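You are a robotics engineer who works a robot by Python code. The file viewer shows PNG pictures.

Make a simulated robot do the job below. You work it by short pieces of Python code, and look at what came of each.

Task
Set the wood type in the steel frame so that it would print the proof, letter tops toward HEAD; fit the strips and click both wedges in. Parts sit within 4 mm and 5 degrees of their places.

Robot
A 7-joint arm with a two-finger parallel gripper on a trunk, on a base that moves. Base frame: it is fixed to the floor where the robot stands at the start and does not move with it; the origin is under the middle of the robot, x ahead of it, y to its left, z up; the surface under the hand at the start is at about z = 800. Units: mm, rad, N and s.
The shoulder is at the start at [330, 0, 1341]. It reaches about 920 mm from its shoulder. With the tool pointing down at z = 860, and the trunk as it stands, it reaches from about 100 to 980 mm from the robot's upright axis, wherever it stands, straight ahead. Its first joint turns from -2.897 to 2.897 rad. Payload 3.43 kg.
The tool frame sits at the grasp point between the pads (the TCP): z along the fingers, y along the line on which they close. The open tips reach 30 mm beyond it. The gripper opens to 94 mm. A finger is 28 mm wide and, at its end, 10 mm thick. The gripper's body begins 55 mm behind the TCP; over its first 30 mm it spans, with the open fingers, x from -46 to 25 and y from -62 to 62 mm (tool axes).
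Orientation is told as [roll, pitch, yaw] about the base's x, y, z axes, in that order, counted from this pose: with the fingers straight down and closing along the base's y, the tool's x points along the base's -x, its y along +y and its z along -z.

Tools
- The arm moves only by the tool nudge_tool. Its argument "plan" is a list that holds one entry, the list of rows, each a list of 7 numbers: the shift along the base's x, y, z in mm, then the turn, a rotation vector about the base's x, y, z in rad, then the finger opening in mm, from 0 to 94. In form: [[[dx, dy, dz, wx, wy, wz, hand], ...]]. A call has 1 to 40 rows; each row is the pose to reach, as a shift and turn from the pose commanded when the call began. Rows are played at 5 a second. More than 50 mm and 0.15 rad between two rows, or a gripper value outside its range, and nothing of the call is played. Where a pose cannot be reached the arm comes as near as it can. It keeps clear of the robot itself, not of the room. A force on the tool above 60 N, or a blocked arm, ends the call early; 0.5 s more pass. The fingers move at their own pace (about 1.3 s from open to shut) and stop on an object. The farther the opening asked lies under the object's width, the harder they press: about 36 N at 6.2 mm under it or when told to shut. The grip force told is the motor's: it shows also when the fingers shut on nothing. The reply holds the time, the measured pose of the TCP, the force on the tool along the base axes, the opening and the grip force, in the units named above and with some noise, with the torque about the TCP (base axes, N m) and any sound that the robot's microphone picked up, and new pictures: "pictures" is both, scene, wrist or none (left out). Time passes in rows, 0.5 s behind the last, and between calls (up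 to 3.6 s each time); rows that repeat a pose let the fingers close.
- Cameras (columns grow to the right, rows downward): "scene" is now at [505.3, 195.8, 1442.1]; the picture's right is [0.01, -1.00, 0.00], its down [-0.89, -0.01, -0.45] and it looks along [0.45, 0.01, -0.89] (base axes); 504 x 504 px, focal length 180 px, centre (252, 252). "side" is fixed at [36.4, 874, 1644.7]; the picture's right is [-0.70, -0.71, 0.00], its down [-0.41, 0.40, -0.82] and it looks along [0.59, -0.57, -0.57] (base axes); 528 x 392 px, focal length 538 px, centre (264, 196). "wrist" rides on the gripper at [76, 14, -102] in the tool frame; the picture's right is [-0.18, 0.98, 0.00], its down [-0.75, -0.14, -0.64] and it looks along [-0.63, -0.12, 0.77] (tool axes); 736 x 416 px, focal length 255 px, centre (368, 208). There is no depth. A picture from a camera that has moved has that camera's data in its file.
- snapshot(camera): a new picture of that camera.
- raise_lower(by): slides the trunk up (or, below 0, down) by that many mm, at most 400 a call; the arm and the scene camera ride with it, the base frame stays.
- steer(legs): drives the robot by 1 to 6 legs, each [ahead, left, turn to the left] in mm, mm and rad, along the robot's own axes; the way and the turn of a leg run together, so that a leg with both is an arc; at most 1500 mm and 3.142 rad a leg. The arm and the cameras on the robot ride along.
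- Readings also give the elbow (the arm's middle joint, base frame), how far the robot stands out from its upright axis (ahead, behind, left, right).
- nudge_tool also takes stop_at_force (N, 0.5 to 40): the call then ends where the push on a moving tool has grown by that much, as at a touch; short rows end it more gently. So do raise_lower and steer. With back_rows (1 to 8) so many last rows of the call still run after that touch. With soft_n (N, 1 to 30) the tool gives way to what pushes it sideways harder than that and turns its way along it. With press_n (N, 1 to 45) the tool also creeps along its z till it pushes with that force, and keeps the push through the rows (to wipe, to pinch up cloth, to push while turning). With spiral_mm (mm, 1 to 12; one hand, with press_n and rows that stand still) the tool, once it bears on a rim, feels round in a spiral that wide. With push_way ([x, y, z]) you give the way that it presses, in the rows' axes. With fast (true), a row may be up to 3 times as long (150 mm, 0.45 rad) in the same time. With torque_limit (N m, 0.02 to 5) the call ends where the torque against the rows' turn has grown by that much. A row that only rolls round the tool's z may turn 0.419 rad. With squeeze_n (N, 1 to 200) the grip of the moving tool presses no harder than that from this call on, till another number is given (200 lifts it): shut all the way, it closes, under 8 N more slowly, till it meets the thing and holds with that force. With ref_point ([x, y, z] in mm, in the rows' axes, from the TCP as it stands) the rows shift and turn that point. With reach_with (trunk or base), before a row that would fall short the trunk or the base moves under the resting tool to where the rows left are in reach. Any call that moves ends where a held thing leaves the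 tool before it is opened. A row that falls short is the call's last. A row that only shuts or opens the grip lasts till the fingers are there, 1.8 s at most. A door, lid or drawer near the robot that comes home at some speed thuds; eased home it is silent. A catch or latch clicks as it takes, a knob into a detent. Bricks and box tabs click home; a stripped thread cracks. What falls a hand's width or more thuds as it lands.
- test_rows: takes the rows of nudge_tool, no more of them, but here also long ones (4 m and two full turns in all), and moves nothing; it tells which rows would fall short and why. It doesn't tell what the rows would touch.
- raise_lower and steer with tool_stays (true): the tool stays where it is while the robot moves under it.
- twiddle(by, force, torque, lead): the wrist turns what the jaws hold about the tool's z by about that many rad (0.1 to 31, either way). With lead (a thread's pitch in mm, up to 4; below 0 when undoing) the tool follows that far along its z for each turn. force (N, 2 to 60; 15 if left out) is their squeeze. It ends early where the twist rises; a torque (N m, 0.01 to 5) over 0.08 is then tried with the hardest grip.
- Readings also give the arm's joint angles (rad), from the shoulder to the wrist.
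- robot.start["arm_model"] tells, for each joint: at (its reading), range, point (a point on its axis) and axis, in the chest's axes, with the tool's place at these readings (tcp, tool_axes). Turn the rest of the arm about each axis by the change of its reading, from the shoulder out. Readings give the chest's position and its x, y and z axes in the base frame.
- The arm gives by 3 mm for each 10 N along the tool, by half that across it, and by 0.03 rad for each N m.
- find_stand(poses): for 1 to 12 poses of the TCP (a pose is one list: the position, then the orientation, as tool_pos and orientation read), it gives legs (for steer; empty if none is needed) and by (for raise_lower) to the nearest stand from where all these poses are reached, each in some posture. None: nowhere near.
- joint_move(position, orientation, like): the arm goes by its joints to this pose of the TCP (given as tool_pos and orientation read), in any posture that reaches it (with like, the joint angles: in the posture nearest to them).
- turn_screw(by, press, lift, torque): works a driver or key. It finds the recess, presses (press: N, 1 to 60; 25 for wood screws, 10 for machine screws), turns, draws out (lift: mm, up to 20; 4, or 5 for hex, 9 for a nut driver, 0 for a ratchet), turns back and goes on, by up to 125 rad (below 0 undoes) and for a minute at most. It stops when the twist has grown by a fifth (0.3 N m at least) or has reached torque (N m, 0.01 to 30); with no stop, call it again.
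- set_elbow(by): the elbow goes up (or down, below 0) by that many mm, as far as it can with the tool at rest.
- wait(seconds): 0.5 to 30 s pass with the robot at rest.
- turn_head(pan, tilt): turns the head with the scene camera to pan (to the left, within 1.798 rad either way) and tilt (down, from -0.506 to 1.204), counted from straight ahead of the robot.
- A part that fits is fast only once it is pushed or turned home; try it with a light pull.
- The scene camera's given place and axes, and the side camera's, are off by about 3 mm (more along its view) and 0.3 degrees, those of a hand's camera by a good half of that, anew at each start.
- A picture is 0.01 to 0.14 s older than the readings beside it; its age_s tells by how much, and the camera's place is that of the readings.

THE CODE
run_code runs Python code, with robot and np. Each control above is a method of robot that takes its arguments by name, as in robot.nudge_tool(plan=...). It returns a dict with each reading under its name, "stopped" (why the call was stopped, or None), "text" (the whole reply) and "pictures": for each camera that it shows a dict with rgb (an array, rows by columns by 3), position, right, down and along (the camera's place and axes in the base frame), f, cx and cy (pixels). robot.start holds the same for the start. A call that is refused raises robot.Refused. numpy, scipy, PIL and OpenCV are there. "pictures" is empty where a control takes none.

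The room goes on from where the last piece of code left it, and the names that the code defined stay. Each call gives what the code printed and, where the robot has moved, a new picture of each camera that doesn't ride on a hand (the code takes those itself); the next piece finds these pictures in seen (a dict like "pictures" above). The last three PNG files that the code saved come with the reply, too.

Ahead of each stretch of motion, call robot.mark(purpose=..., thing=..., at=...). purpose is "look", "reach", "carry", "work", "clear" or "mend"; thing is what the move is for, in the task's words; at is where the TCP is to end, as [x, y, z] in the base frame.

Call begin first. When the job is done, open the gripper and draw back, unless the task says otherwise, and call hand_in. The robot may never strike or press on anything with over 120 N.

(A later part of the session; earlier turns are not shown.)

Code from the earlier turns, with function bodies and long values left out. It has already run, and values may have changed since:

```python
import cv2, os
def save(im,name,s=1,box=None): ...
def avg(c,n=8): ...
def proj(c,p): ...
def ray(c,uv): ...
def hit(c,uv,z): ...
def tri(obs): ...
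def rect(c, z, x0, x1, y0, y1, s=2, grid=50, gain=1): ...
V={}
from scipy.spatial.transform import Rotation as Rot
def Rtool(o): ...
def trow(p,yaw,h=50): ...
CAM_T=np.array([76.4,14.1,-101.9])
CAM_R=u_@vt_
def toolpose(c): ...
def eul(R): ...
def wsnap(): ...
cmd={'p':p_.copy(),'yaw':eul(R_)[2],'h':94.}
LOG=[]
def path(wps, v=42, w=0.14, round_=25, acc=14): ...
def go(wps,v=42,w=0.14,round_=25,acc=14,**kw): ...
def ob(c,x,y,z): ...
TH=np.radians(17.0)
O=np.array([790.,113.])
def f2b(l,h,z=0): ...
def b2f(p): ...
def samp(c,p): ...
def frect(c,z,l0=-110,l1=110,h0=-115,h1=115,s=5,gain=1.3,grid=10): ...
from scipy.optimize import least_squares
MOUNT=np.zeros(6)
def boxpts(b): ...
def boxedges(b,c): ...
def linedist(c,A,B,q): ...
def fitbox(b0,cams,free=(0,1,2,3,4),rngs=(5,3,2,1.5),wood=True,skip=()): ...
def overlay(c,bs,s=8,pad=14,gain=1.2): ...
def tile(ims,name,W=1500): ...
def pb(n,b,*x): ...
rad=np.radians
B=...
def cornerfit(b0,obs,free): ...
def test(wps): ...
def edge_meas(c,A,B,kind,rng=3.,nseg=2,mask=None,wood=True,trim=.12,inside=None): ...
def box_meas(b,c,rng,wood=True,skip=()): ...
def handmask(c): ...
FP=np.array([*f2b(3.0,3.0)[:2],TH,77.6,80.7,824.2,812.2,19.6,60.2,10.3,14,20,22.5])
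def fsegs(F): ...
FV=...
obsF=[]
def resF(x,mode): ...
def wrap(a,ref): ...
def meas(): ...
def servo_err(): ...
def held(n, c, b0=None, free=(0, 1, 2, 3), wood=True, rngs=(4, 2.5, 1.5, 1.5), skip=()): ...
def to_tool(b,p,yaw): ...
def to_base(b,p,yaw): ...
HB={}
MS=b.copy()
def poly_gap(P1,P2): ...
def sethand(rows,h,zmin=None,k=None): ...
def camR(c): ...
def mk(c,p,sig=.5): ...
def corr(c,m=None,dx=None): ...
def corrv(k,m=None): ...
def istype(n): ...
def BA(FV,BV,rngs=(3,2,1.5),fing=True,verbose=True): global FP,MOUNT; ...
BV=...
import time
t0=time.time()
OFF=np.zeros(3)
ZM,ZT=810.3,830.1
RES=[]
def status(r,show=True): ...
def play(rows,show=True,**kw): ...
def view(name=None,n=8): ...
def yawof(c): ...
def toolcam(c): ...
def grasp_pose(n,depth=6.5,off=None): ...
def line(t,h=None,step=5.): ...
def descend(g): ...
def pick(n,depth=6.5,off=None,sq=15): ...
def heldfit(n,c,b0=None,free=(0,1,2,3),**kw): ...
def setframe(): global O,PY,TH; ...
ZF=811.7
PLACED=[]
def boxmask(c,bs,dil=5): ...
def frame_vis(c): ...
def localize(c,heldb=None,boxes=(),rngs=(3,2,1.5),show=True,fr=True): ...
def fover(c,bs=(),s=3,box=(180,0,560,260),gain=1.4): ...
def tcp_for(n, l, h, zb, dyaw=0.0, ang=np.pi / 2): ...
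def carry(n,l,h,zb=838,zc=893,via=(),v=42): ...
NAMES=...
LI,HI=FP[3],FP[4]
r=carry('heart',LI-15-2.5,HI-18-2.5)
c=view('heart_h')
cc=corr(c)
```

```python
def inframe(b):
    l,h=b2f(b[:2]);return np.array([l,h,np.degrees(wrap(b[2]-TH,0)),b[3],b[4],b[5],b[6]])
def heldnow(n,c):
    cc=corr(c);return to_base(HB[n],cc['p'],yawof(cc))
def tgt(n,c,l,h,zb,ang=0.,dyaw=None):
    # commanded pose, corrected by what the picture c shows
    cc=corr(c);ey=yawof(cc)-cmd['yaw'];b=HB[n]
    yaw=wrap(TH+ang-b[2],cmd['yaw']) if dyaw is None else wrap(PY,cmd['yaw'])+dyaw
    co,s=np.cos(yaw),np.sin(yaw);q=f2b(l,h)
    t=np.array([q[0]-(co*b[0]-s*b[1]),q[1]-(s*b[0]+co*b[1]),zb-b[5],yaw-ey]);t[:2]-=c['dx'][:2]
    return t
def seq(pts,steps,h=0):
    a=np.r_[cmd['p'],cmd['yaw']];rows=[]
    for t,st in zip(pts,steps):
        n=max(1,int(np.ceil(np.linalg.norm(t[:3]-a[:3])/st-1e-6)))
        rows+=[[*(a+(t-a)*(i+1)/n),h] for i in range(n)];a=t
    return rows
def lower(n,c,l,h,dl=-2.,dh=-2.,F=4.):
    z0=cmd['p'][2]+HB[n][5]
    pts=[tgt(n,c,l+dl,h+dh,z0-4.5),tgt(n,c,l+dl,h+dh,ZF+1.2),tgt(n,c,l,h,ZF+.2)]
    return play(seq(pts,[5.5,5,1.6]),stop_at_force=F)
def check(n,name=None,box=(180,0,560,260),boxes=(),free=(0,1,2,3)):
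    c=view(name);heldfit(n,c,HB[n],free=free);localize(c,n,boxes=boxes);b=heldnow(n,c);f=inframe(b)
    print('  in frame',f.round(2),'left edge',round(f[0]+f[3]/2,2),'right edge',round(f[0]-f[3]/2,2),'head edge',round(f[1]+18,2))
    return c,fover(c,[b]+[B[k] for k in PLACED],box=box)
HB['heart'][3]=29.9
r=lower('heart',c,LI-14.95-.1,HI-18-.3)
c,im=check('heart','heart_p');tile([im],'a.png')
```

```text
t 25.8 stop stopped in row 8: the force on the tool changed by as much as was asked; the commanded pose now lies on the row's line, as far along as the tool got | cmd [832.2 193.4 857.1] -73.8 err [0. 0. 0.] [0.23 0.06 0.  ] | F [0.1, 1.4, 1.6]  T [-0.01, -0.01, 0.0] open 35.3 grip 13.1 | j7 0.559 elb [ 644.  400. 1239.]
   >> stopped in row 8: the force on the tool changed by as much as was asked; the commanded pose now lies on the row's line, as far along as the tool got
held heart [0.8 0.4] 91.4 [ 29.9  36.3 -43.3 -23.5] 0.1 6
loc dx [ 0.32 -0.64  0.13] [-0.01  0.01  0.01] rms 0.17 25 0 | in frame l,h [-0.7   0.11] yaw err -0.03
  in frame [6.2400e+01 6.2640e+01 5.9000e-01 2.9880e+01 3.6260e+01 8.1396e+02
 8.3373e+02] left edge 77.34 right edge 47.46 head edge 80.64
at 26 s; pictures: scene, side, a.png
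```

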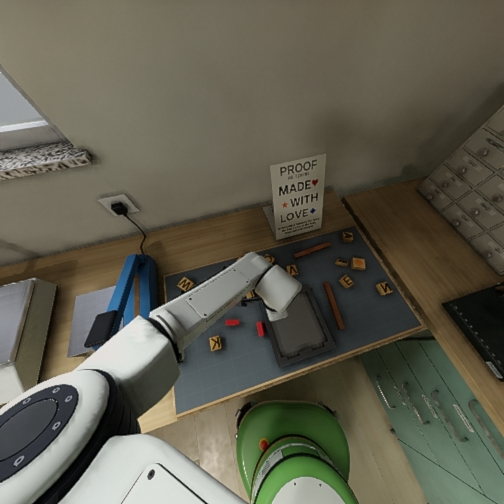

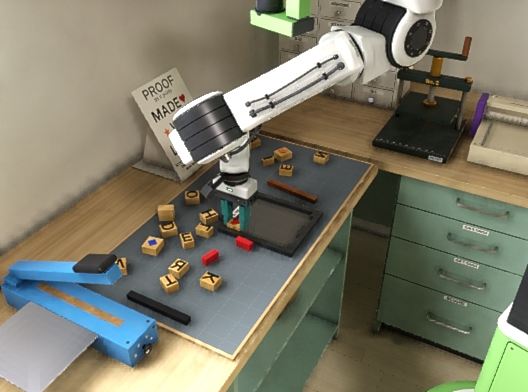

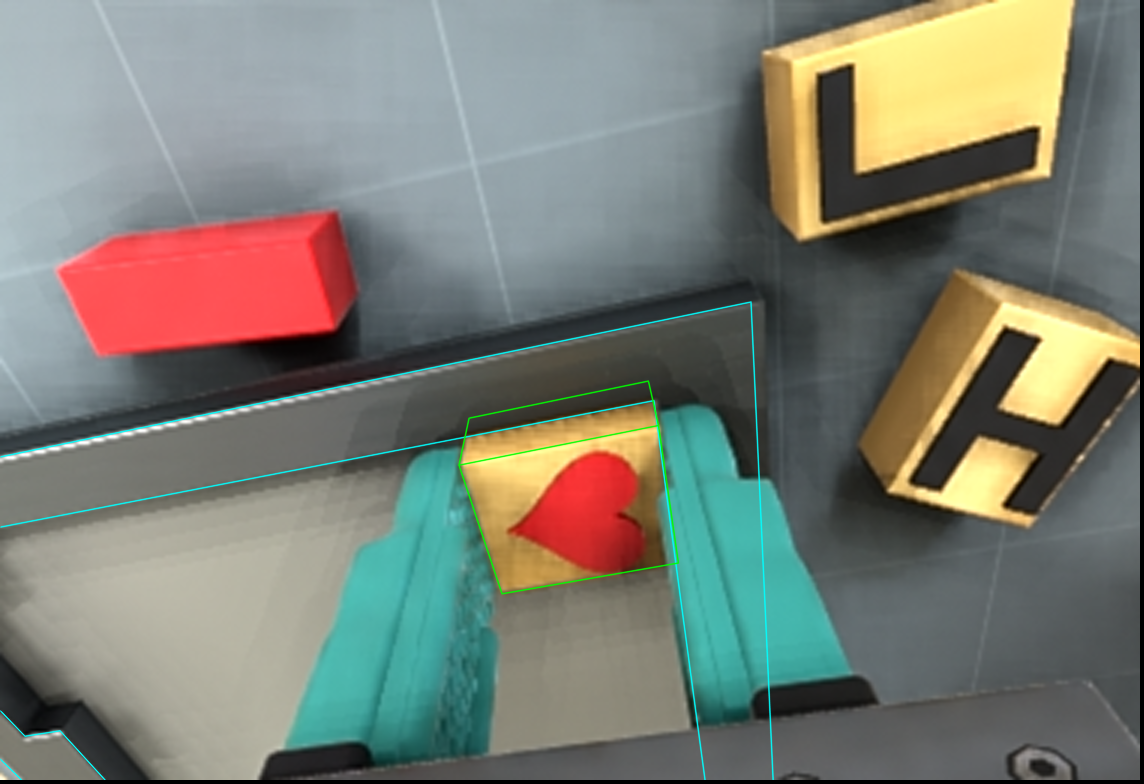

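```python
np.set_printoptions(suppress=True,linewidth=160)
r=robot.wait(seconds=1);print(r['text'])
tile([frect(corr(V['heart_p']),823.4,30,110,20,115,10,1.6,0),frect(corr(V['v2']),823.4,-100,-50,-40,30,10,2.5,10)],'a.png')
```

```text
clock: 26.8
tool_pos: [832.2, 193.3, 857.1]
orientation: [0.004, 0.001, -1.288]
wrist_force: [1.3, 1.6, 1.7]
mean force: [0.54, 0.72, 1.08]
wrist_torque: [-0.01, -0.04, 0.02]
opening: 35.3
finger_force: 13.2
joint angles: [-1.391, 1.356, 2.231, 1.913, -1.086, -1.054, 0.557]
elbow: [643.9, 399.9, 1239.2]
trunk travel left (down, up): [-536.0, 74.0]
robot x, y, heading: [219.6, 53.2, 0.001]
stands out: [710.0, 450.0, 419.0, 323.0]
chest position: [550.3, 52.7, 1340.8]
chest axes: [[1.0, -0.0031, -0.0001], [0.0031, 1.0, -0.0001], [0.0001, 0.0001, 1.0]]
head pan, tilt: [0.012, 1.1]
at 27 s; pictures: scene, side, a.png
```

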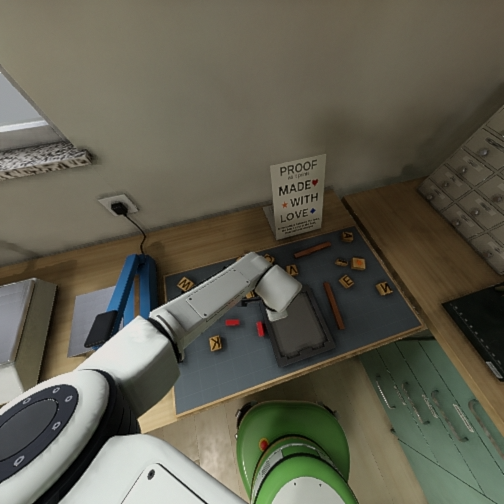

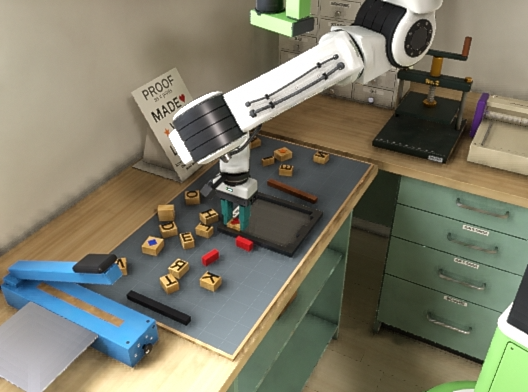

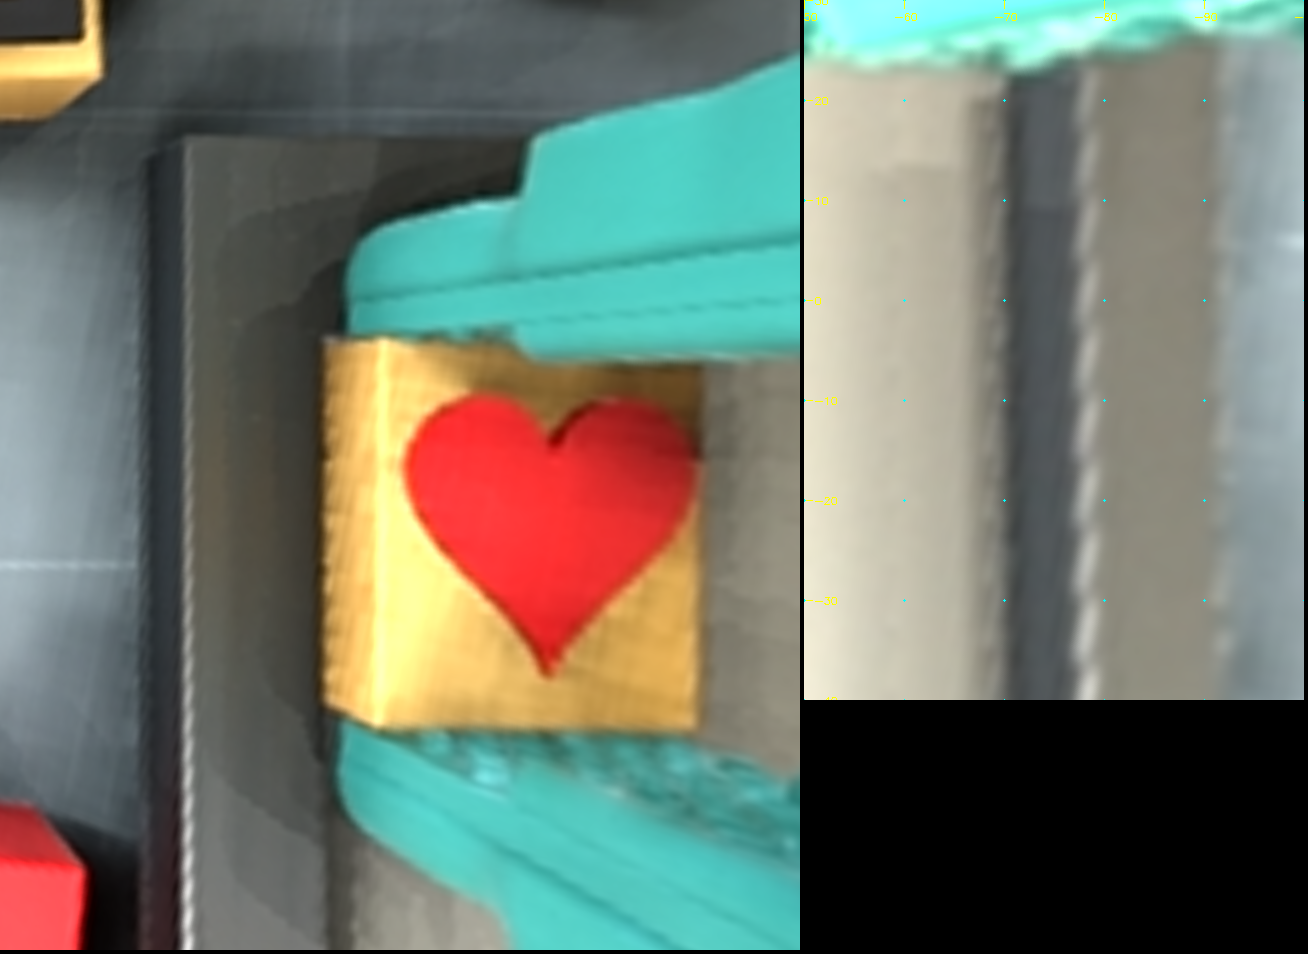

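```python
ZF=813.5;FP[6]=813.4;OPEN=45
def placed_fit(n,c,free=(0,1,2,3),skip=None):
    cc=corr(c);others=[B[k] for k in PLACED if k!=n]
    sk=[(4,5),(5,6),(6,7),(7,4),(0,4),(1,5),(2,6),(3,7)] if skip is None else skip
    b,e,k=fitbox(B[n],[cc],free=free,rngs=(2.5,1.5,1.2),skip=sk);f=inframe(b)
    print('  placed',n,f[:5].round(2),'L',round(f[0]+f[3]/2,2),'R',round(f[0]-f[3]/2,2),'head',round(f[1]+18,2),'rms',round(e,2),k);return b
def release(n,c,op=None,up=26,show=True):
    op=OPEN if op is None else op
    b=heldnow(n,c);hgt=b[6]-b[5];b[5]=ZF;b[6]=ZF+hgt;B[n]=b
    if n not in PLACED: PLACED.append(n)
    p=cmd['p'];y=cmd['yaw']
    robot.mark(purpose="clear",thing=NAMES.get(n,'type '+n),at=[float(p[0]),float(p[1]),float(p[2]+up)])
    rows=[[*p,y,op]]+[[p[0],p[1],p[2]+up*f,y,op] for f in (.12,.45,.85,1)]
    r=play(rows)
    c=view(n+'_r');localize(c);return c
def clearance(n,g,op):
    out={}
    for sg in (1,-1):
        e=np.array([-np.sin(g[3]),np.cos(g[3])])*sg
        f=boxpts([*(g[:2]+e*(op/2+5.5)),g[3]+np.pi/2,28,11,0,1])[:4,:2]
        for k in B:
            if k!=n and B[k][6]>g[2]-31:
                d=poly_gap(f,boxpts(B[k])[:4,:2])
                if d<12: out[k,sg]=round(float(d),1)
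    return out
def approach(n,z=888,via=(),off=None,yaw=None,zc=893,h=None,depth=7.5):
    g=grasp_pose(n,depth,off)
    if yaw is not None: g[3]=wrap(g[3],yaw)
    robot.mark(purpose="reach",thing=NAMES.get(n,'type '+n),at=[float(x) for x in g[:3]])
    p=cmd['p'];h=cmd['h'] if h is None else h;d=g[:2]-p[:2];f=min(.3,25/np.linalg.norm(d))
    wp=[(p[0]+d[0]*f,p[1]+d[1]*f,zc,cmd['yaw']+(g[3]-cmd['yaw'])*f,h)]+[(*q,h) for q in via]+[(g[0]-d[0]*f,g[1]-d[1]*f,zc,g[3]-(g[3]-cmd['yaw'])*f,h),(g[0],g[1],z,g[3],h)]
    rows=path(wp,round_=20);rows[:,4]=h
    return play(rows)
def look(n,name=None,free=(0,1,2,3,4),rngs=(6,4,2.5,1.5),**kw):
    c=view(name or n+'_a');cc=corr(c);b,e,k=fitbox(B[n],[cc],free=free,rngs=rngs,**kw);pb(n,b,e,k);print('   shift',(b-B[n])[:2].round(1),np.degrees(b[2]-B[n][2]).round(1));B[n]=b
    g=grasp_pose(n,7.5);print('   finger room',clearance(n,g,cmd['h']))
    return c,overlay(cc,[b],6,30)
B['M']=np.array([MS[0]+1.3,MS[1]-2.4,MS[2],38.5,20,ZM,ZM+36])
B['L']=np.array([875,257,rad(22),24,36,ZM,ZT]);B['E1']=np.array([874,310,rad(160),25.3,36,ZM,ZT])
B['T']=np.array([784,428,rad(168),27,36,ZM,ZT]);B['R']=np.array([808,385,rad(-73),29,36,ZM,ZT]);B['K']=np.array([727,360,rad(15),31,36,ZM,ZT]);B['I']=np.array([996,-82,rad(83),13,36,ZM,ZT])
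B['L'],e,k=fitbox(B['L'],[corrv('heart_p'),corrv('heart_h')],rngs=(8,5,3,1.5));pb('L',B['L'],e,k)
B['E1'],e,k=fitbox(B['E1'],[corrv('heart'),corrv('M')],free=(0,1,2),rngs=(8,5,3,1.5));pb('E1',B['E1'],e,k)
c=release('heart',V['heart_p']);B['heart']=placed_fit('heart',c)
im=fover(c,[B['heart']])
r=approach('E1');c,im2=look('E1');tile([im,im2],'a.png');save(np.clip(c['rgb']*1.2,0,255),'b.png',1.5)
```

```text
L [876.2 259.1] 19.8 [ 23.2  36.3 810.3 830.1] 0.46 12
E1 [874.7 312.4] 156.8 [ 25.3  36.  810.3 830.1] 0.24 17
t 28.3 stop None | cmd [832.2 193.4 883.1] -73.8 err [ 0.3 -1.4 -0.5] [ 0.29  0.06 -0.17] | F [0.1, -0.3, 0.5]  T [0.01, 0.01, 0.03] open 45.3 grip 0.0 | j7 0.548 elb [ 642.  404. 1255.]
loc dx [-1.22 -2.21 -2.07] [-0.    0.01  0.06] rms 0.33 31 0 | in frame l,h [-1.76 -1.81] yaw err -0.11
  placed heart [61.64 62.63 -0.41 29.82 36.26] L 76.55 R 46.73 head 80.63 rms 0.04 4
t 32.8 stop None | cmd [875.6 314.5 888. ] 66.8 err [ 0.3 -1.7  0. ] [-0.11 -0.17 -0.  ] | F [0.6, -0.5, 0.3]  T [-0.02, 0.0, -0.01] open 45.3 grip 0.1 | j7 -1.293 elb [ 560.  386. 1170.]
E1 [875.2 314.8] 157.1 [ 25.8  36.5 810.3 830.1] 0.06 12
   shift [0.5 2.4] 0.3
   finger room {('D', -1): 9.4}
at 33 s; pictures: scene, side, a.png, b.png
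```

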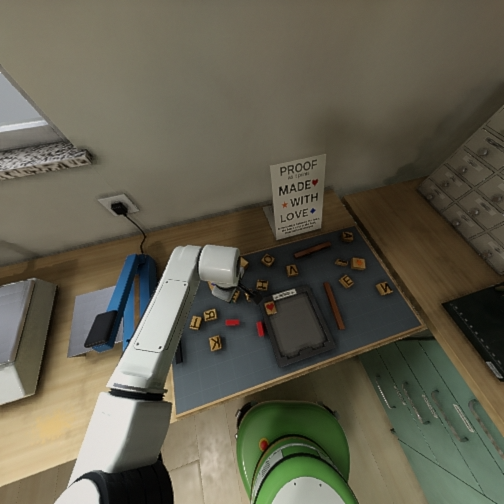

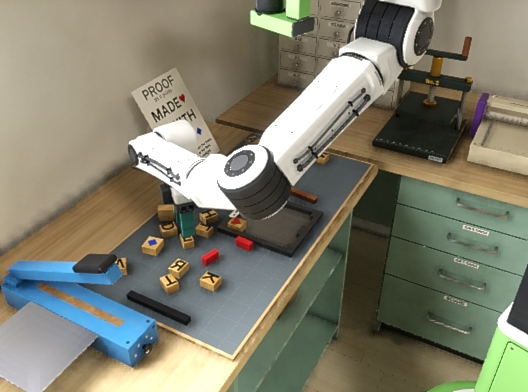

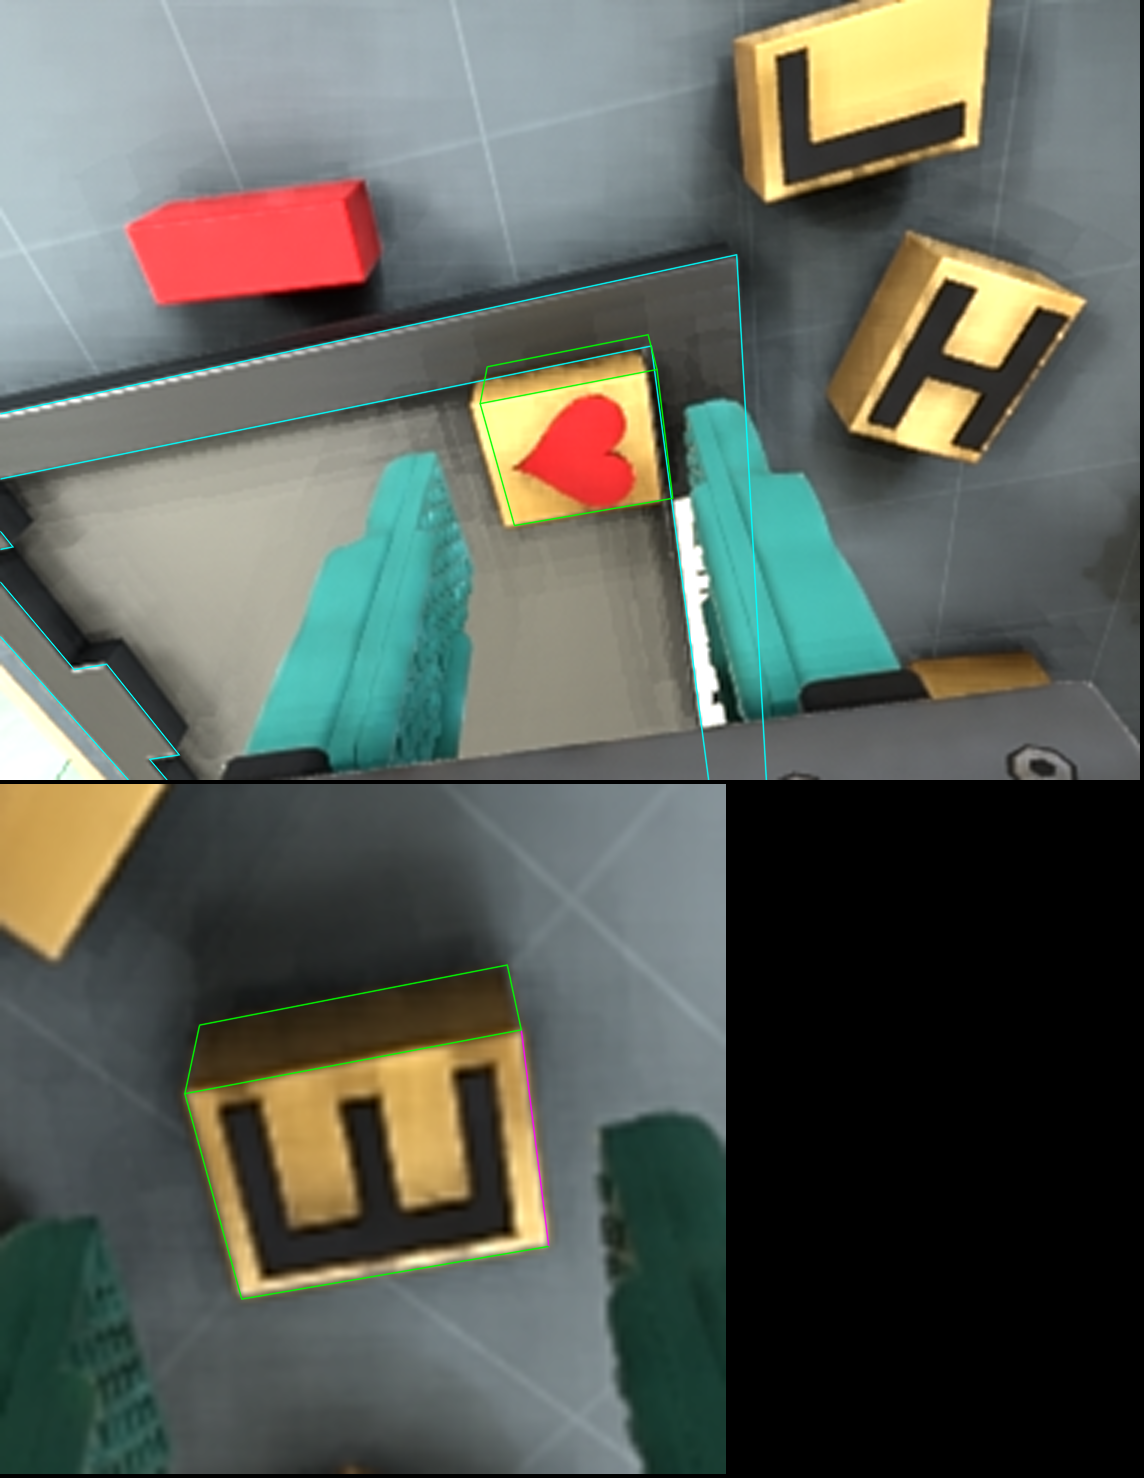

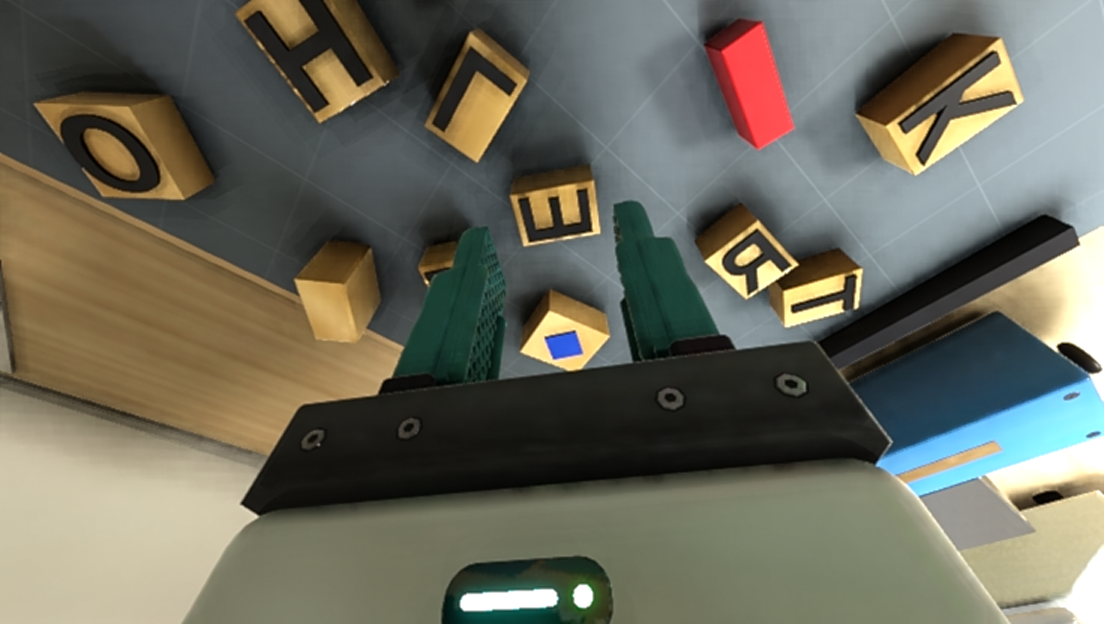

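```python
def fsegs(F):
    ox,oy,th,a,b,zt,zf,p0,p1,pd,ws,wh,wf=F
    def P(l,h,z): return np.array([ox+h*np.cos(th)-l*np.sin(th),oy+h*np.sin(th)+l*np.cos(th),z])
    return {'headL':(P(a,b,zt),P(44,b,zt)),'headR':(P(-44,b,zt),P(-a,b,zt)),'right':(P(-a,b,zt),P(-a,-b,zt)),'left':(P(a,b,zt),P(a,-b,zt)),
     'footL':(P(a,-b,zt),P(p1,-b,zt)),'footM':(P(p0,-b,zt),P(-p0,-b,zt)),'footR':(P(-a,-b,zt),P(-p1,-b,zt)),
     'pkL':(P(p0,-b-pd,zt),P(p1,-b-pd,zt)),'pkR':(P(-p0,-b-pd,zt),P(-p1,-b-pd,zt)),
     'pLo':(P(p1,-b,zt),P(p1,-b-pd,zt)),'pLi':(P(p0,-b,zt),P(p0,-b-pd,zt)),'pRi':(P(-p0,-b,zt),P(-p0,-b-pd,zt)),'pRo':(P(-p1,-b,zt),P(-p1,-b-pd,zt)),
     'oL':(P(a+ws,b+wh,zt),P(a+ws,-b-wf,zt)),'oR':(P(-a-ws,b+wh,zt),P(-a-ws,-b-wf,zt)),'oHL':(P(a+ws,b+wh,zt),P(44,b+wh,zt)),'oHR':(P(-44,b+wh,zt),P(-a-ws,b+wh,zt)),'oF':(P(a+ws,-b-wf,zt),P(-a-ws,-b-wf,zt)),
     'headB':(P(a,b,zf),P(-a,b,zf)),'rightB':(P(-a,b,zf),P(-a,-b,zf)),'leftB':(P(a,b,zf),P(a,-b,zf))}
FP[11]=20
for k in ['heart_r']: V[k]['dx']=np.array([-.2,-1.9,-.6,0,0,0])
for k in ['heart_h','heart_p']: V[k]['dx']=np.array([-.2,-.8,0,0,0,0])
tile([frect(corr(V[k]),823.4,20,105,-110,110,5,1.7,10) for k in ['heart_h','heart_p','heart_r']],'a.png')
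```

```text
at 33 s; pictures: a.png
```

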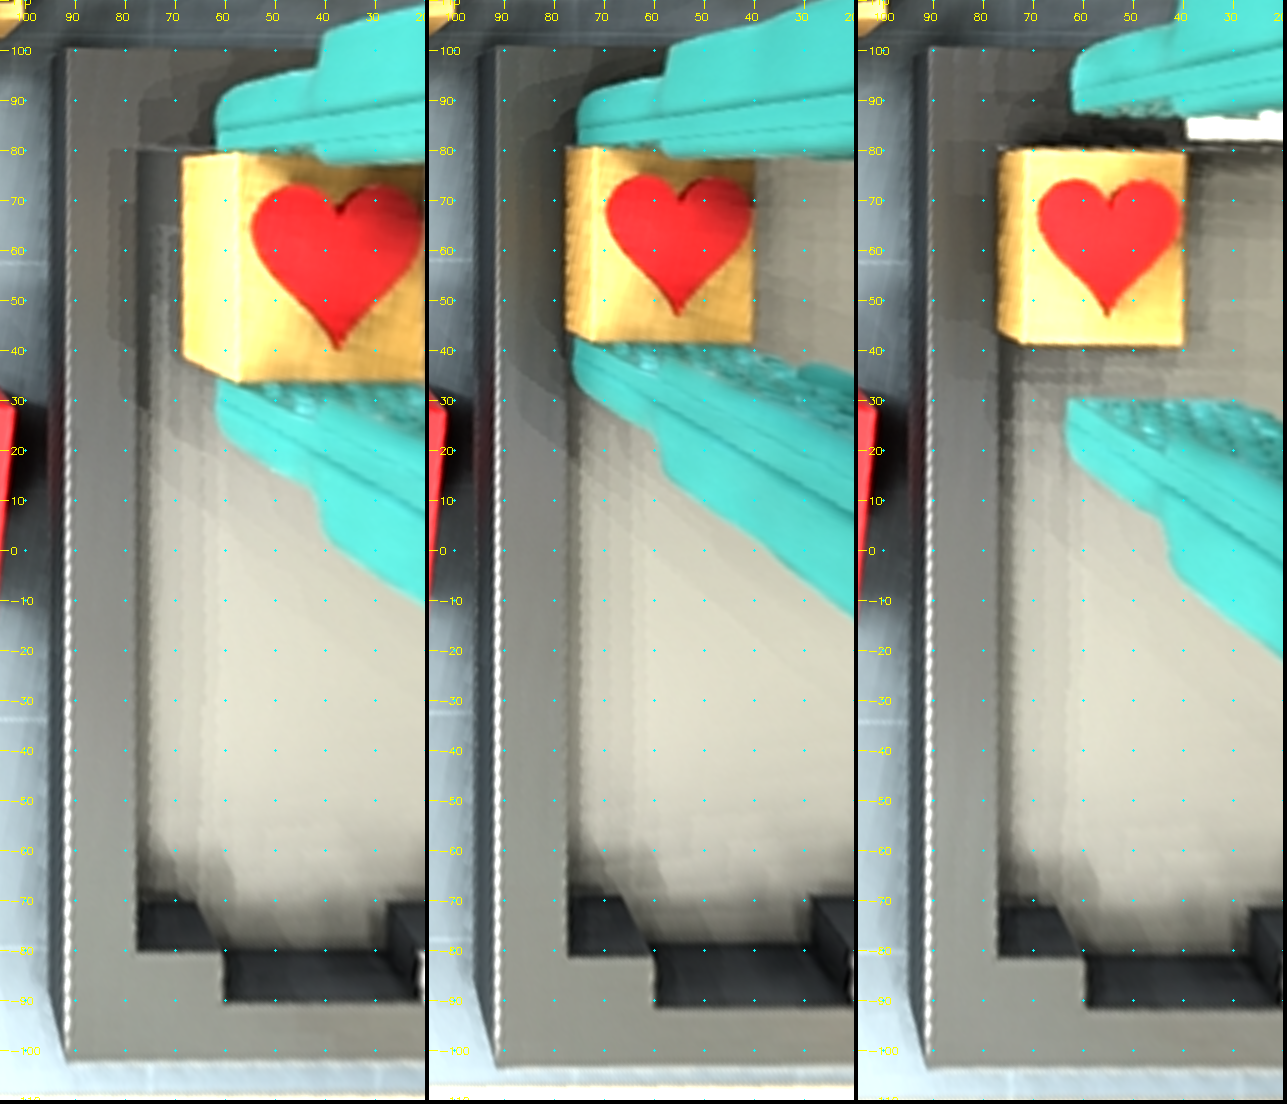

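```python
def frame_vis(c):
    l,h=b2f(c['position']);a,b=FP[3:5];v=['oL','oR','oHL','oHR','oF','headL','headR','left','right','footL','footM','footR','pkL','pkR','pLo','pLi','pRo','pRi']
    if h<b-30:v.append('headB')
    if l>-a+30:v.append('rightB')
    if l<a-30:v.append('leftB')
    return v
def frame_meas(cc,m,rng,names=None):
    S_=fsegs(FP);FM=[]
    for s in (names or frame_vis(cc)):
        A_,B_=S_[s];L=np.linalg.norm(B_-A_);n=max(1,int(L/22))
        if ((np.array([A_,B_])-cc['position'])@cc['along']).min()<30: continue
        for i in range(n):
            for q,w in edge_meas(cc,A_+(B_-A_)*i/n,A_+(B_-A_)*(i+1)/n,'x',rng,mask=m,wood=False,nseg=1,trim=.1): FM.append((s,q,w*.7))
    return FM
def ldist(c,A_,B_,Q):
    a,b=proj(c,A_),proj(c,B_);t=b-a;t/=np.linalg.norm(t,axis=1)[:,None];d=Q-a;return d[:,1]*t[:,0]-d[:,0]*t[:,1]
def BA(FVl,BV,rngs=(3,2,1.5),verbose=True,fixm=False):
    global FP,MOUNT
    names=list(BV);vs=sorted(set(FVl)|{k for v in BV.values() for k in v});nb=19+7*len(names);keys=list(fsegs(FP))
    for rng in rngs:
        cs={k:corrv(k) for k in vs};M={}
        for k in vs:
            L=[];m=cs[k]['mask']|boxmask(cs[k],V[k].get('occ',[]))
            if k in FVl:
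                for s,q,w in frame_meas(cs[k],m,rng): L.append((2*keys.index(s),2*keys.index(s)+1,*q,w))
            c2=dict(cs[k]);c2['mask']=m
            for ii,n in enumerate(names):
                if k in BV[n]:
                    for i,j,q,w in box_meas(B[n],c2,rng): L.append((2*len(keys)+8*ii+i,2*len(keys)+8*ii+j,*q,w))
            M[k]=np.array(L)
        x0=np.concatenate([MOUNT,FP]+[B[n] for n in names]+[V[k]['dx'] for k in vs]+[[.5]])
        ty=[i for i,n in enumerate(names) if istype(n)]
        def res(x):
            m=x[:6];S_=fsegs(x[6:19]);PT=np.concatenate([np.array([p for s in keys for p in S_[s]])]+[boxpts(x[19+7*i:26+7*i]) for i in range(len(names))]);r=[]
            for i,k in enumerate(vs):
                c=corr(V[k],m,x[nb+6*i:nb+6*i+6]);L=M[k]
                if len(L): r.append(L[:,4]*ldist(c,PT[L[:,0].astype(int)],PT[L[:,1].astype(int)],L[:,2:4]))
            r+=[m[:3]/2.*.3,m[3:]/.003*.3,.01*(x-x0)]
            for i,k in enumerate(vs): r+=[(x[nb+6*i:nb+6*i+3]-V[k].get('mu',0))/V[k]['sig']*.3,x[nb+6*i+3:nb+6*i+6]/.0008*.3]
            for i in ty[1:]: r.append((x[19+7*i+4:19+7*i+7]-x[19+7*ty[0]+4:19+7*ty[0]+7])*2)
            for k,op,sg,xx,uv in obsF: r.append(.6*(proj(c,c['p']+c['R']@np.array([np.sign(xx)*13.8,sg*(op/2+x[-1]),30]))-uv))
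            return np.concatenate(r)
        s=least_squares(res,x0,loss='soft_l1',f_scale=.25,x_scale=np.r_[1,1,1,.003,.003,.003,1,1,.01,[1]*10,[1,1,.02,1,1,1,1]*len(names),[1,1,1,.003,.003,.003]*len(vs),1],max_nfev=25)
        MOUNT=s.x[:6].copy();FP=s.x[6:19].copy()
        for i,n in enumerate(names): B[n]=s.x[19+7*i:26+7*i].copy()
        for i,k in enumerate(vs): V[k]['dx']=s.x[nb+6*i:nb+6*i+6].copy()
    print('rms',np.sqrt(np.mean(s.fun**2)).round(3),len(s.fun),'mount',MOUNT[:3].round(2),np.degrees(MOUNT[3:]).round(3),'gap',s.x[-1].round(2))
    print('frame',FP[:2].round(2),np.degrees(FP[2]).round(2),FP[3:].round(2))
    if verbose:
        for n in names: pb(n,B[n])
        for k in vs: print(k,V[k]['dx'][:3].round(2),np.degrees(V[k]['dx'][3:]).round(3))
for k in ['heart_h','heart_p']:
    cc=corrv(k);V[k]['occ']=[to_base(HB['heart'],cc['p'],eul(cc['R'])[2])]
V['heart_r']['occ']=[B['heart'].copy()];V['heart_p']['sig']=1.
for k in ['heart_r','E1_a']: V[k]['sig']=1.5;V[k]['dx']=np.array([-.2,-1.9,-.6,0,0,0])
B['heart0']=np.array([965.6,236.9,rad(114.5),30.2,36.2,ZM,ZT]);B['E1'][1]-=1.9
BV={'heart0':['v0','M','Mg','heart'],'O':['v1','v2','M','Mg','E1_a'],'V':['v0','v1','v2','heart'],'s2':['v0','v1','v2'],'D':['M','Mg','heart'],'dia':['M','Mg','heart'],'H':['v0','heart','heart_h','heart_p','heart_r','E1_a'],'W':['M','Mg','heart'],'L':['heart_h','heart_p','heart_r','E1_a','heart'],'E1':['heart','M','E1_a']}
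t0=time.time();BA(['v0','v1','v2','heart_h','heart_p','heart_r'],BV,rngs=(3,2,1.5));print(time.time()-t0)
H0=B.pop('heart0');setframe();LI,HI=FP[3],FP[4]
B['heart'][:2]=f2b(61.9,61.8)[:2];B['heart']=placed_fit('heart',V['heart_r'])
tile([fover(V['heart_r'],[B['heart']],s=5,box=(250,60,480,200))],'a.png')
```

```text
rms 0.154 821 mount [-1.18 -1.41  1.18] [-0.017  0.17   0.106] gap 0.74
frame [791.26 114.16] 16.95 [ 77.63  80.85 822.58 811.26  19.95  60.05  10.25  14.15  20.21  21.85]
heart0 [965.8 237.1] 114.5 [ 30.4  36.3 809.5 829.3]
O [1006.9  192.9] 54.1 [ 34.3  36.3 809.5 829.3]
V [965.6 107. ] 191.7 [ 33.1  36.3 809.6 829.3]
s2 [846.4 -21.5] 9.1 [ 16.  153.6 810.2 823. ]
D [939.1 320.3] 70.2 [ 29.   36.2 809.6 829.3]
dia [915.6 382. ] 26.9 [ 38.9  36.1 809.5 829.4]
H [910.5 216.1] 80.5 [ 31.5  36.4 809.6 829.3]
W [911.2 483.2] 149.2 [ 43.1  36.1 809.4 829.4]
L [875.7 259.1] 19.6 [ 23.3  36.1 809.5 829.3]
E1 [874.8 312.8] 156.9 [ 25.3  36.2 809.5 829.3]
E1_a [ 0.05 -1.3  -2.42] [0.006 0.007 0.008]
M [-0.1  -0.12  0.12] [-0.004  0.007  0.008]
Mg [0.43 0.2  0.16] [ 0.03   0.014 -0.012]
heart [-0.19  0.68 -0.81] [-0.031 -0.005  0.016]
heart_h [ 0.08 -0.32  0.52] [-0.004  0.    -0.001]
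heart_p [-0.11 -0.61 -0.62] [ 0.    -0.011 -0.032]
heart_r [ 0.03 -1.03 -1.37] [-0.002  0.023  0.054]
v0 [-0.37 -0.38  0.46] [ 0.014  0.008 -0.002]
v1 [ 0.23  0.24 -0.16] [-0.008  0.002 -0.036]
v2 [-0.16  0.08  0.14] [-0.001  0.003 -0.007]
12.580230951309204
  placed heart [62.06 61.96 -0.28 29.84 36.26] L 76.98 R 47.14 head 79.96 rms 0.08 8
at 33 s; pictures: a.png
```

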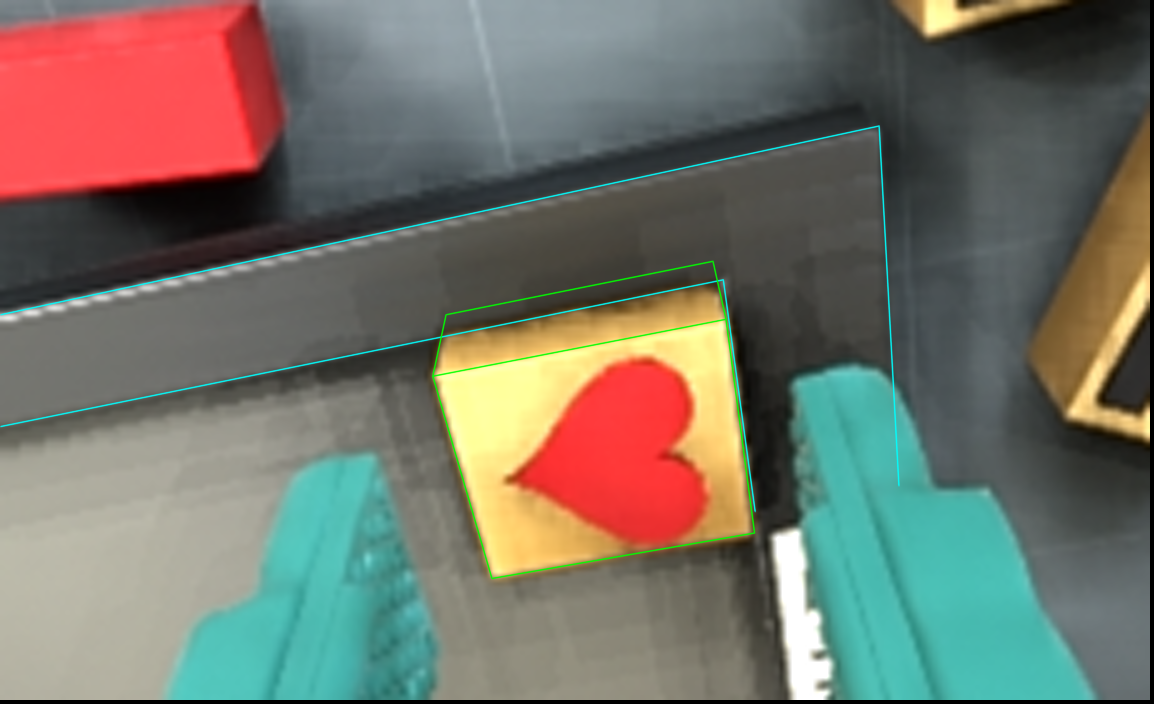

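```python
ZM,ZT,ZF=809.5,829.3,812.5
for n in B:
    if istype(n) and n not in PLACED and n!='M': B[n][5:7]=[ZM,ZT]
B['M'][5:7]=[ZM,ZM+36];B['heart'][5:7]=[ZF,ZF+19.8];B['heart']=placed_fit('heart',V['heart_r'])
cmd['p']=cmd['p']+[.05,-1.15,-1.8]
def grab(n,depth=7.5,off=None,sq=15):
    r=pick(n,depth,off,sq)
    if not r: return None
    c=view(n+'_g');im=heldfit(n,c)
    return im if 33.5<r['opening']<37.5 else None
im=grab('E1')
if im is not None:
    R_=inframe(B['heart']);edge=R_[0]-R_[3]/2
    r=carry('E1',edge-HB['E1'][3]/2-2.5,HI-18-2.5,zb=839)
    c,im2=check('E1','E1_h');B['heart']=placed_fit('heart',c);tile([im,im2],'a.png')
```

```text
placed heart [61.58 61.88 -0.27 30.03 36.26] L 76.59 R 46.56 head 79.88 rms 0.09 8
t 34.6 stop None | cmd [875.7 314.9 851.8] 66.9 err [-1.4 -0.2 -0.5] [-0.11 -0.29 -0.26] | F [-0.1, 0.2, -0.7]  T [0.04, 0.02, -0.01] open 45.3 grip 0.1 | j7 -1.26 elb [ 565.  379. 1152.]
t 36.0 stop None | cmd [875.7 314.9 851.8] 66.9 err [-1.8 -0.5 -0.3] [-0.06 -0.23  0.09] | F [-0.4, -0.1, 1.5] [-0.1, 0.38, 0.62] T [-0.03, 0.03, 0.0] open 35.3 grip 13.4 | j7 -1.267 elb [ 565.  379. 1152.]
held E1 [-2.1  0.1] 90.9 [ 25.3  36.2 -42.3 -22.5] 0.13 10
t 40.9 stop None | cmd [840.3 159.7 881.3] -73.1 err [-0.2  0.5  0.6] [-0.23  0.   -0.11] | F [0.0, 1.2, -0.6]  T [-0.01, 0.0, 0.04] open 35.3 grip 13.1 | j7 0.44 elb [ 669.  392. 1249.]
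held E1 [-2.4  0.2] 90.5 [ 25.5  36.2 -42.3 -22.5] 0.05 6
loc dx [-0.11 -0.12  0.8 ] [-0.04 -0.01  0.02] rms 0.15 40 0 | in frame l,h [-0.08 -0.14] yaw err -0.09
  in frame [ 31.61  60.28   0.36  25.5   36.17 839.8  859.6 ] left edge 44.36 right edge 18.87 head edge 78.28
  placed heart [61.37 62.02 -0.54 30.05 36.26] L 76.39 R 46.35 head 80.02 rms 0.08 8
at 41 s; pictures: scene, side, a.png
```

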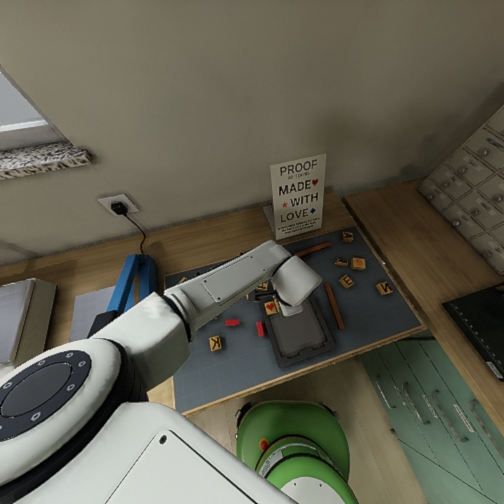

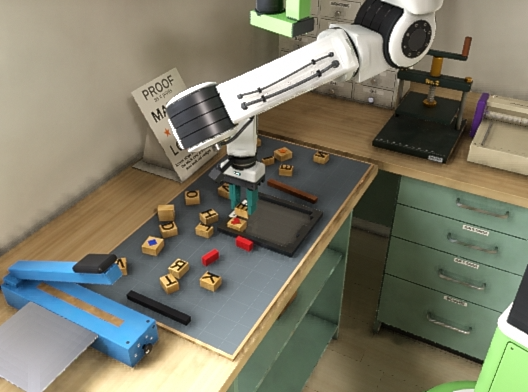

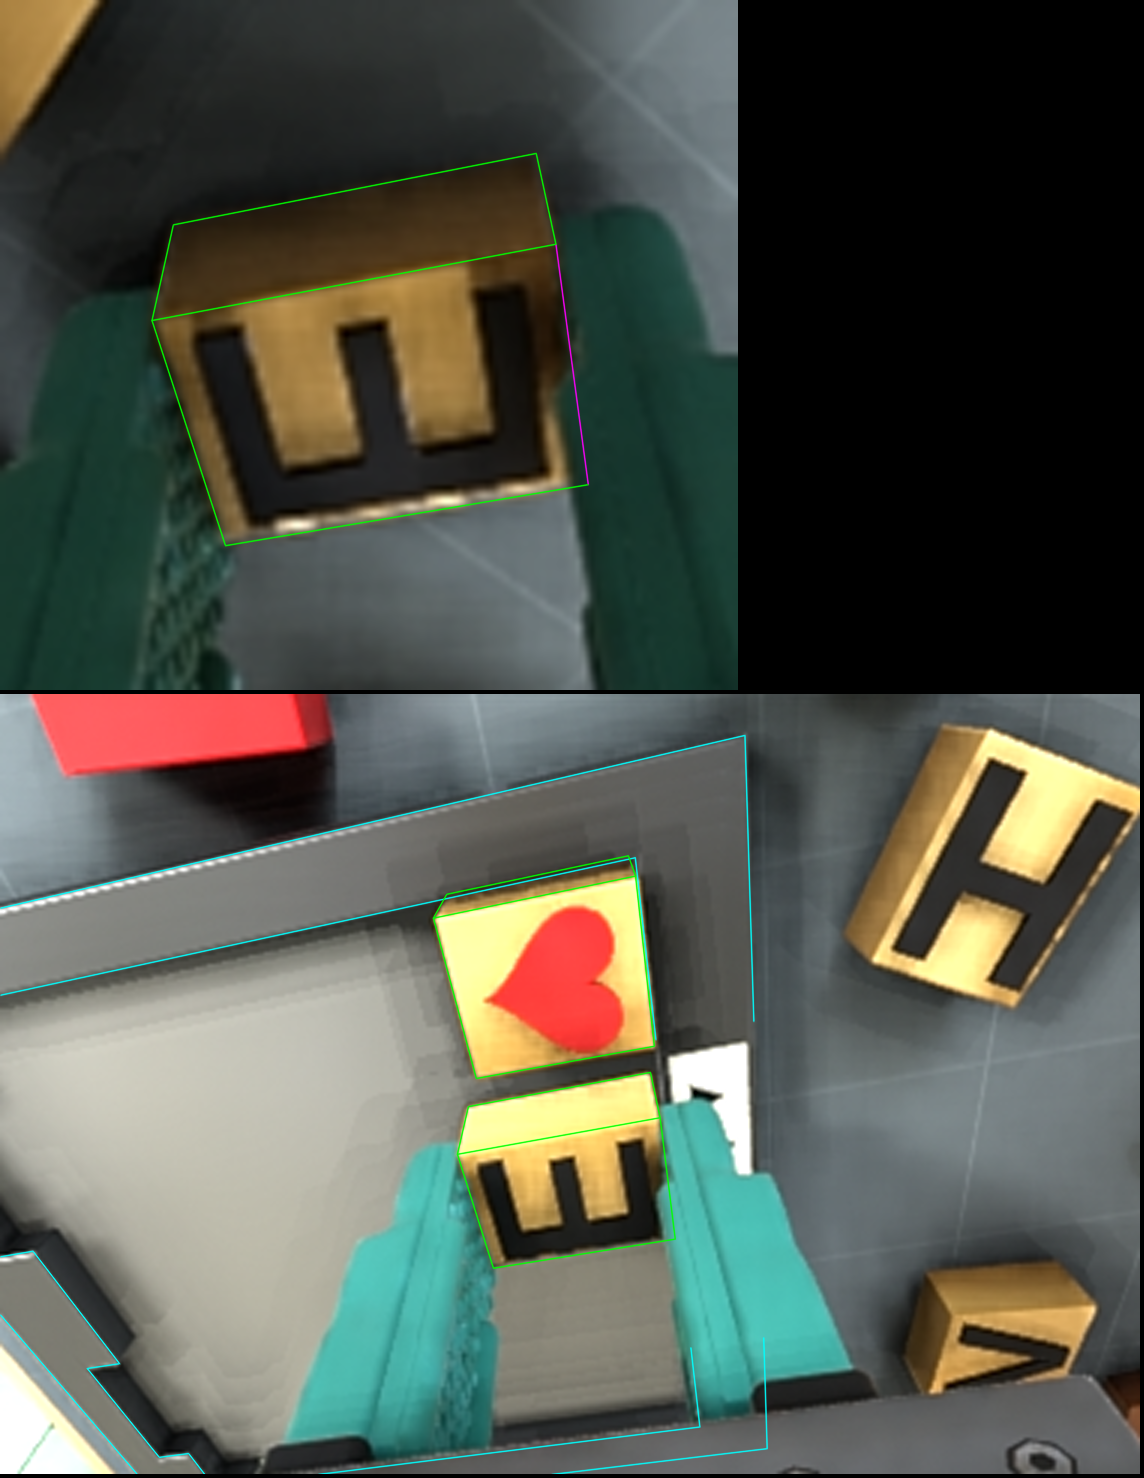

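```python
DY=rad(-0.3)
def lower(n,c,l,h,dl=-2.6,dh=-2.,F=6.,dz=-.2):
    z0=cmd['p'][2]+HB[n][5]
    pts=[tgt(n,c,l+dl,h+dh,z0-4.5,dyaw=DY),tgt(n,c,l+dl,h+dh,ZF+1.5,dyaw=DY),tgt(n,c,l-.8,h-.3,ZF+.6,dyaw=DY),tgt(n,c,l,h,ZF+dz,dyaw=DY)]
    rows=seq(pts,[5.5,5,1.6,1.5]);return play(rows+[rows[-1]],stop_at_force=F)
def fF(r):
    f=np.array(r.get('mean force',r['wrist_force']));print('  force l,h,z',np.round([-f[0]*np.sin(TH)+f[1]*np.cos(TH),f[0]*np.cos(TH)+f[1]*np.sin(TH),f[2]],1))
def check(n,name=None,box=(180,0,560,260),boxes=(),free=(0,1),refit=()):
    c=view(name);heldfit(n,c,HB[n],free=free,skip=[(4,5),(5,6),(6,7),(7,4),(0,4),(1,5),(2,6),(3,7)] if cmd['p'][2]<870 else ());localize(c,n,boxes=boxes);b=heldnow(n,c);f=inframe(b)
    print('  in frame',f.round(2),'left edge',round(f[0]+f[3]/2,2),'right edge',round(f[0]-f[3]/2,2),'head edge',round(f[1]+18,2))
    for k in refit: B[k]=placed_fit(k,c,free=(0,1,2))
    return c,fover(c,[b]+[B[k] for k in PLACED],box=box)
HB['E1'][3]=25.3
r=lower('E1',c,LI-30.0-12.65+.3,HI-18.3);fF(r)
c,im=check('E1','E1_p',refit=['heart']);tile([im],'a.png')
```

```text
t 43.1 stop None | cmd [841.4 163.9 854.6] -73.3 err [ 1.4 -0.4  1.8] [-0.23  0.    0.1 ] | F [-0.4, 0.5, -0.3]  T [-0.02, -0.01, 0.04] open 35.3 grip 13.6 | j7 0.468 elb [ 670.  387. 1232.]
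  force l,h,z [ 0.6 -0.2 -0.3]
held E1 [-2.3  0.2] 90.5 [ 25.3  36.2 -42.3 -22.5] 0.03 3
loc dx [0.19 0.06 0.79] [-0.01  0.01  0.03] rms 0.15 32 0 | in frame l,h [0.  0.2] yaw err 0.18
  in frame [ 35.19  62.88   0.42  25.3   36.17 813.09 832.89] left edge 47.84 right edge 22.54 head edge 80.88
  placed heart [59.51 62.07 -0.11 30.05 36.26] L 74.53 R 44.49 head 80.07 rms 0.18 6
at 43 s; pictures: scene, side, a.png
```

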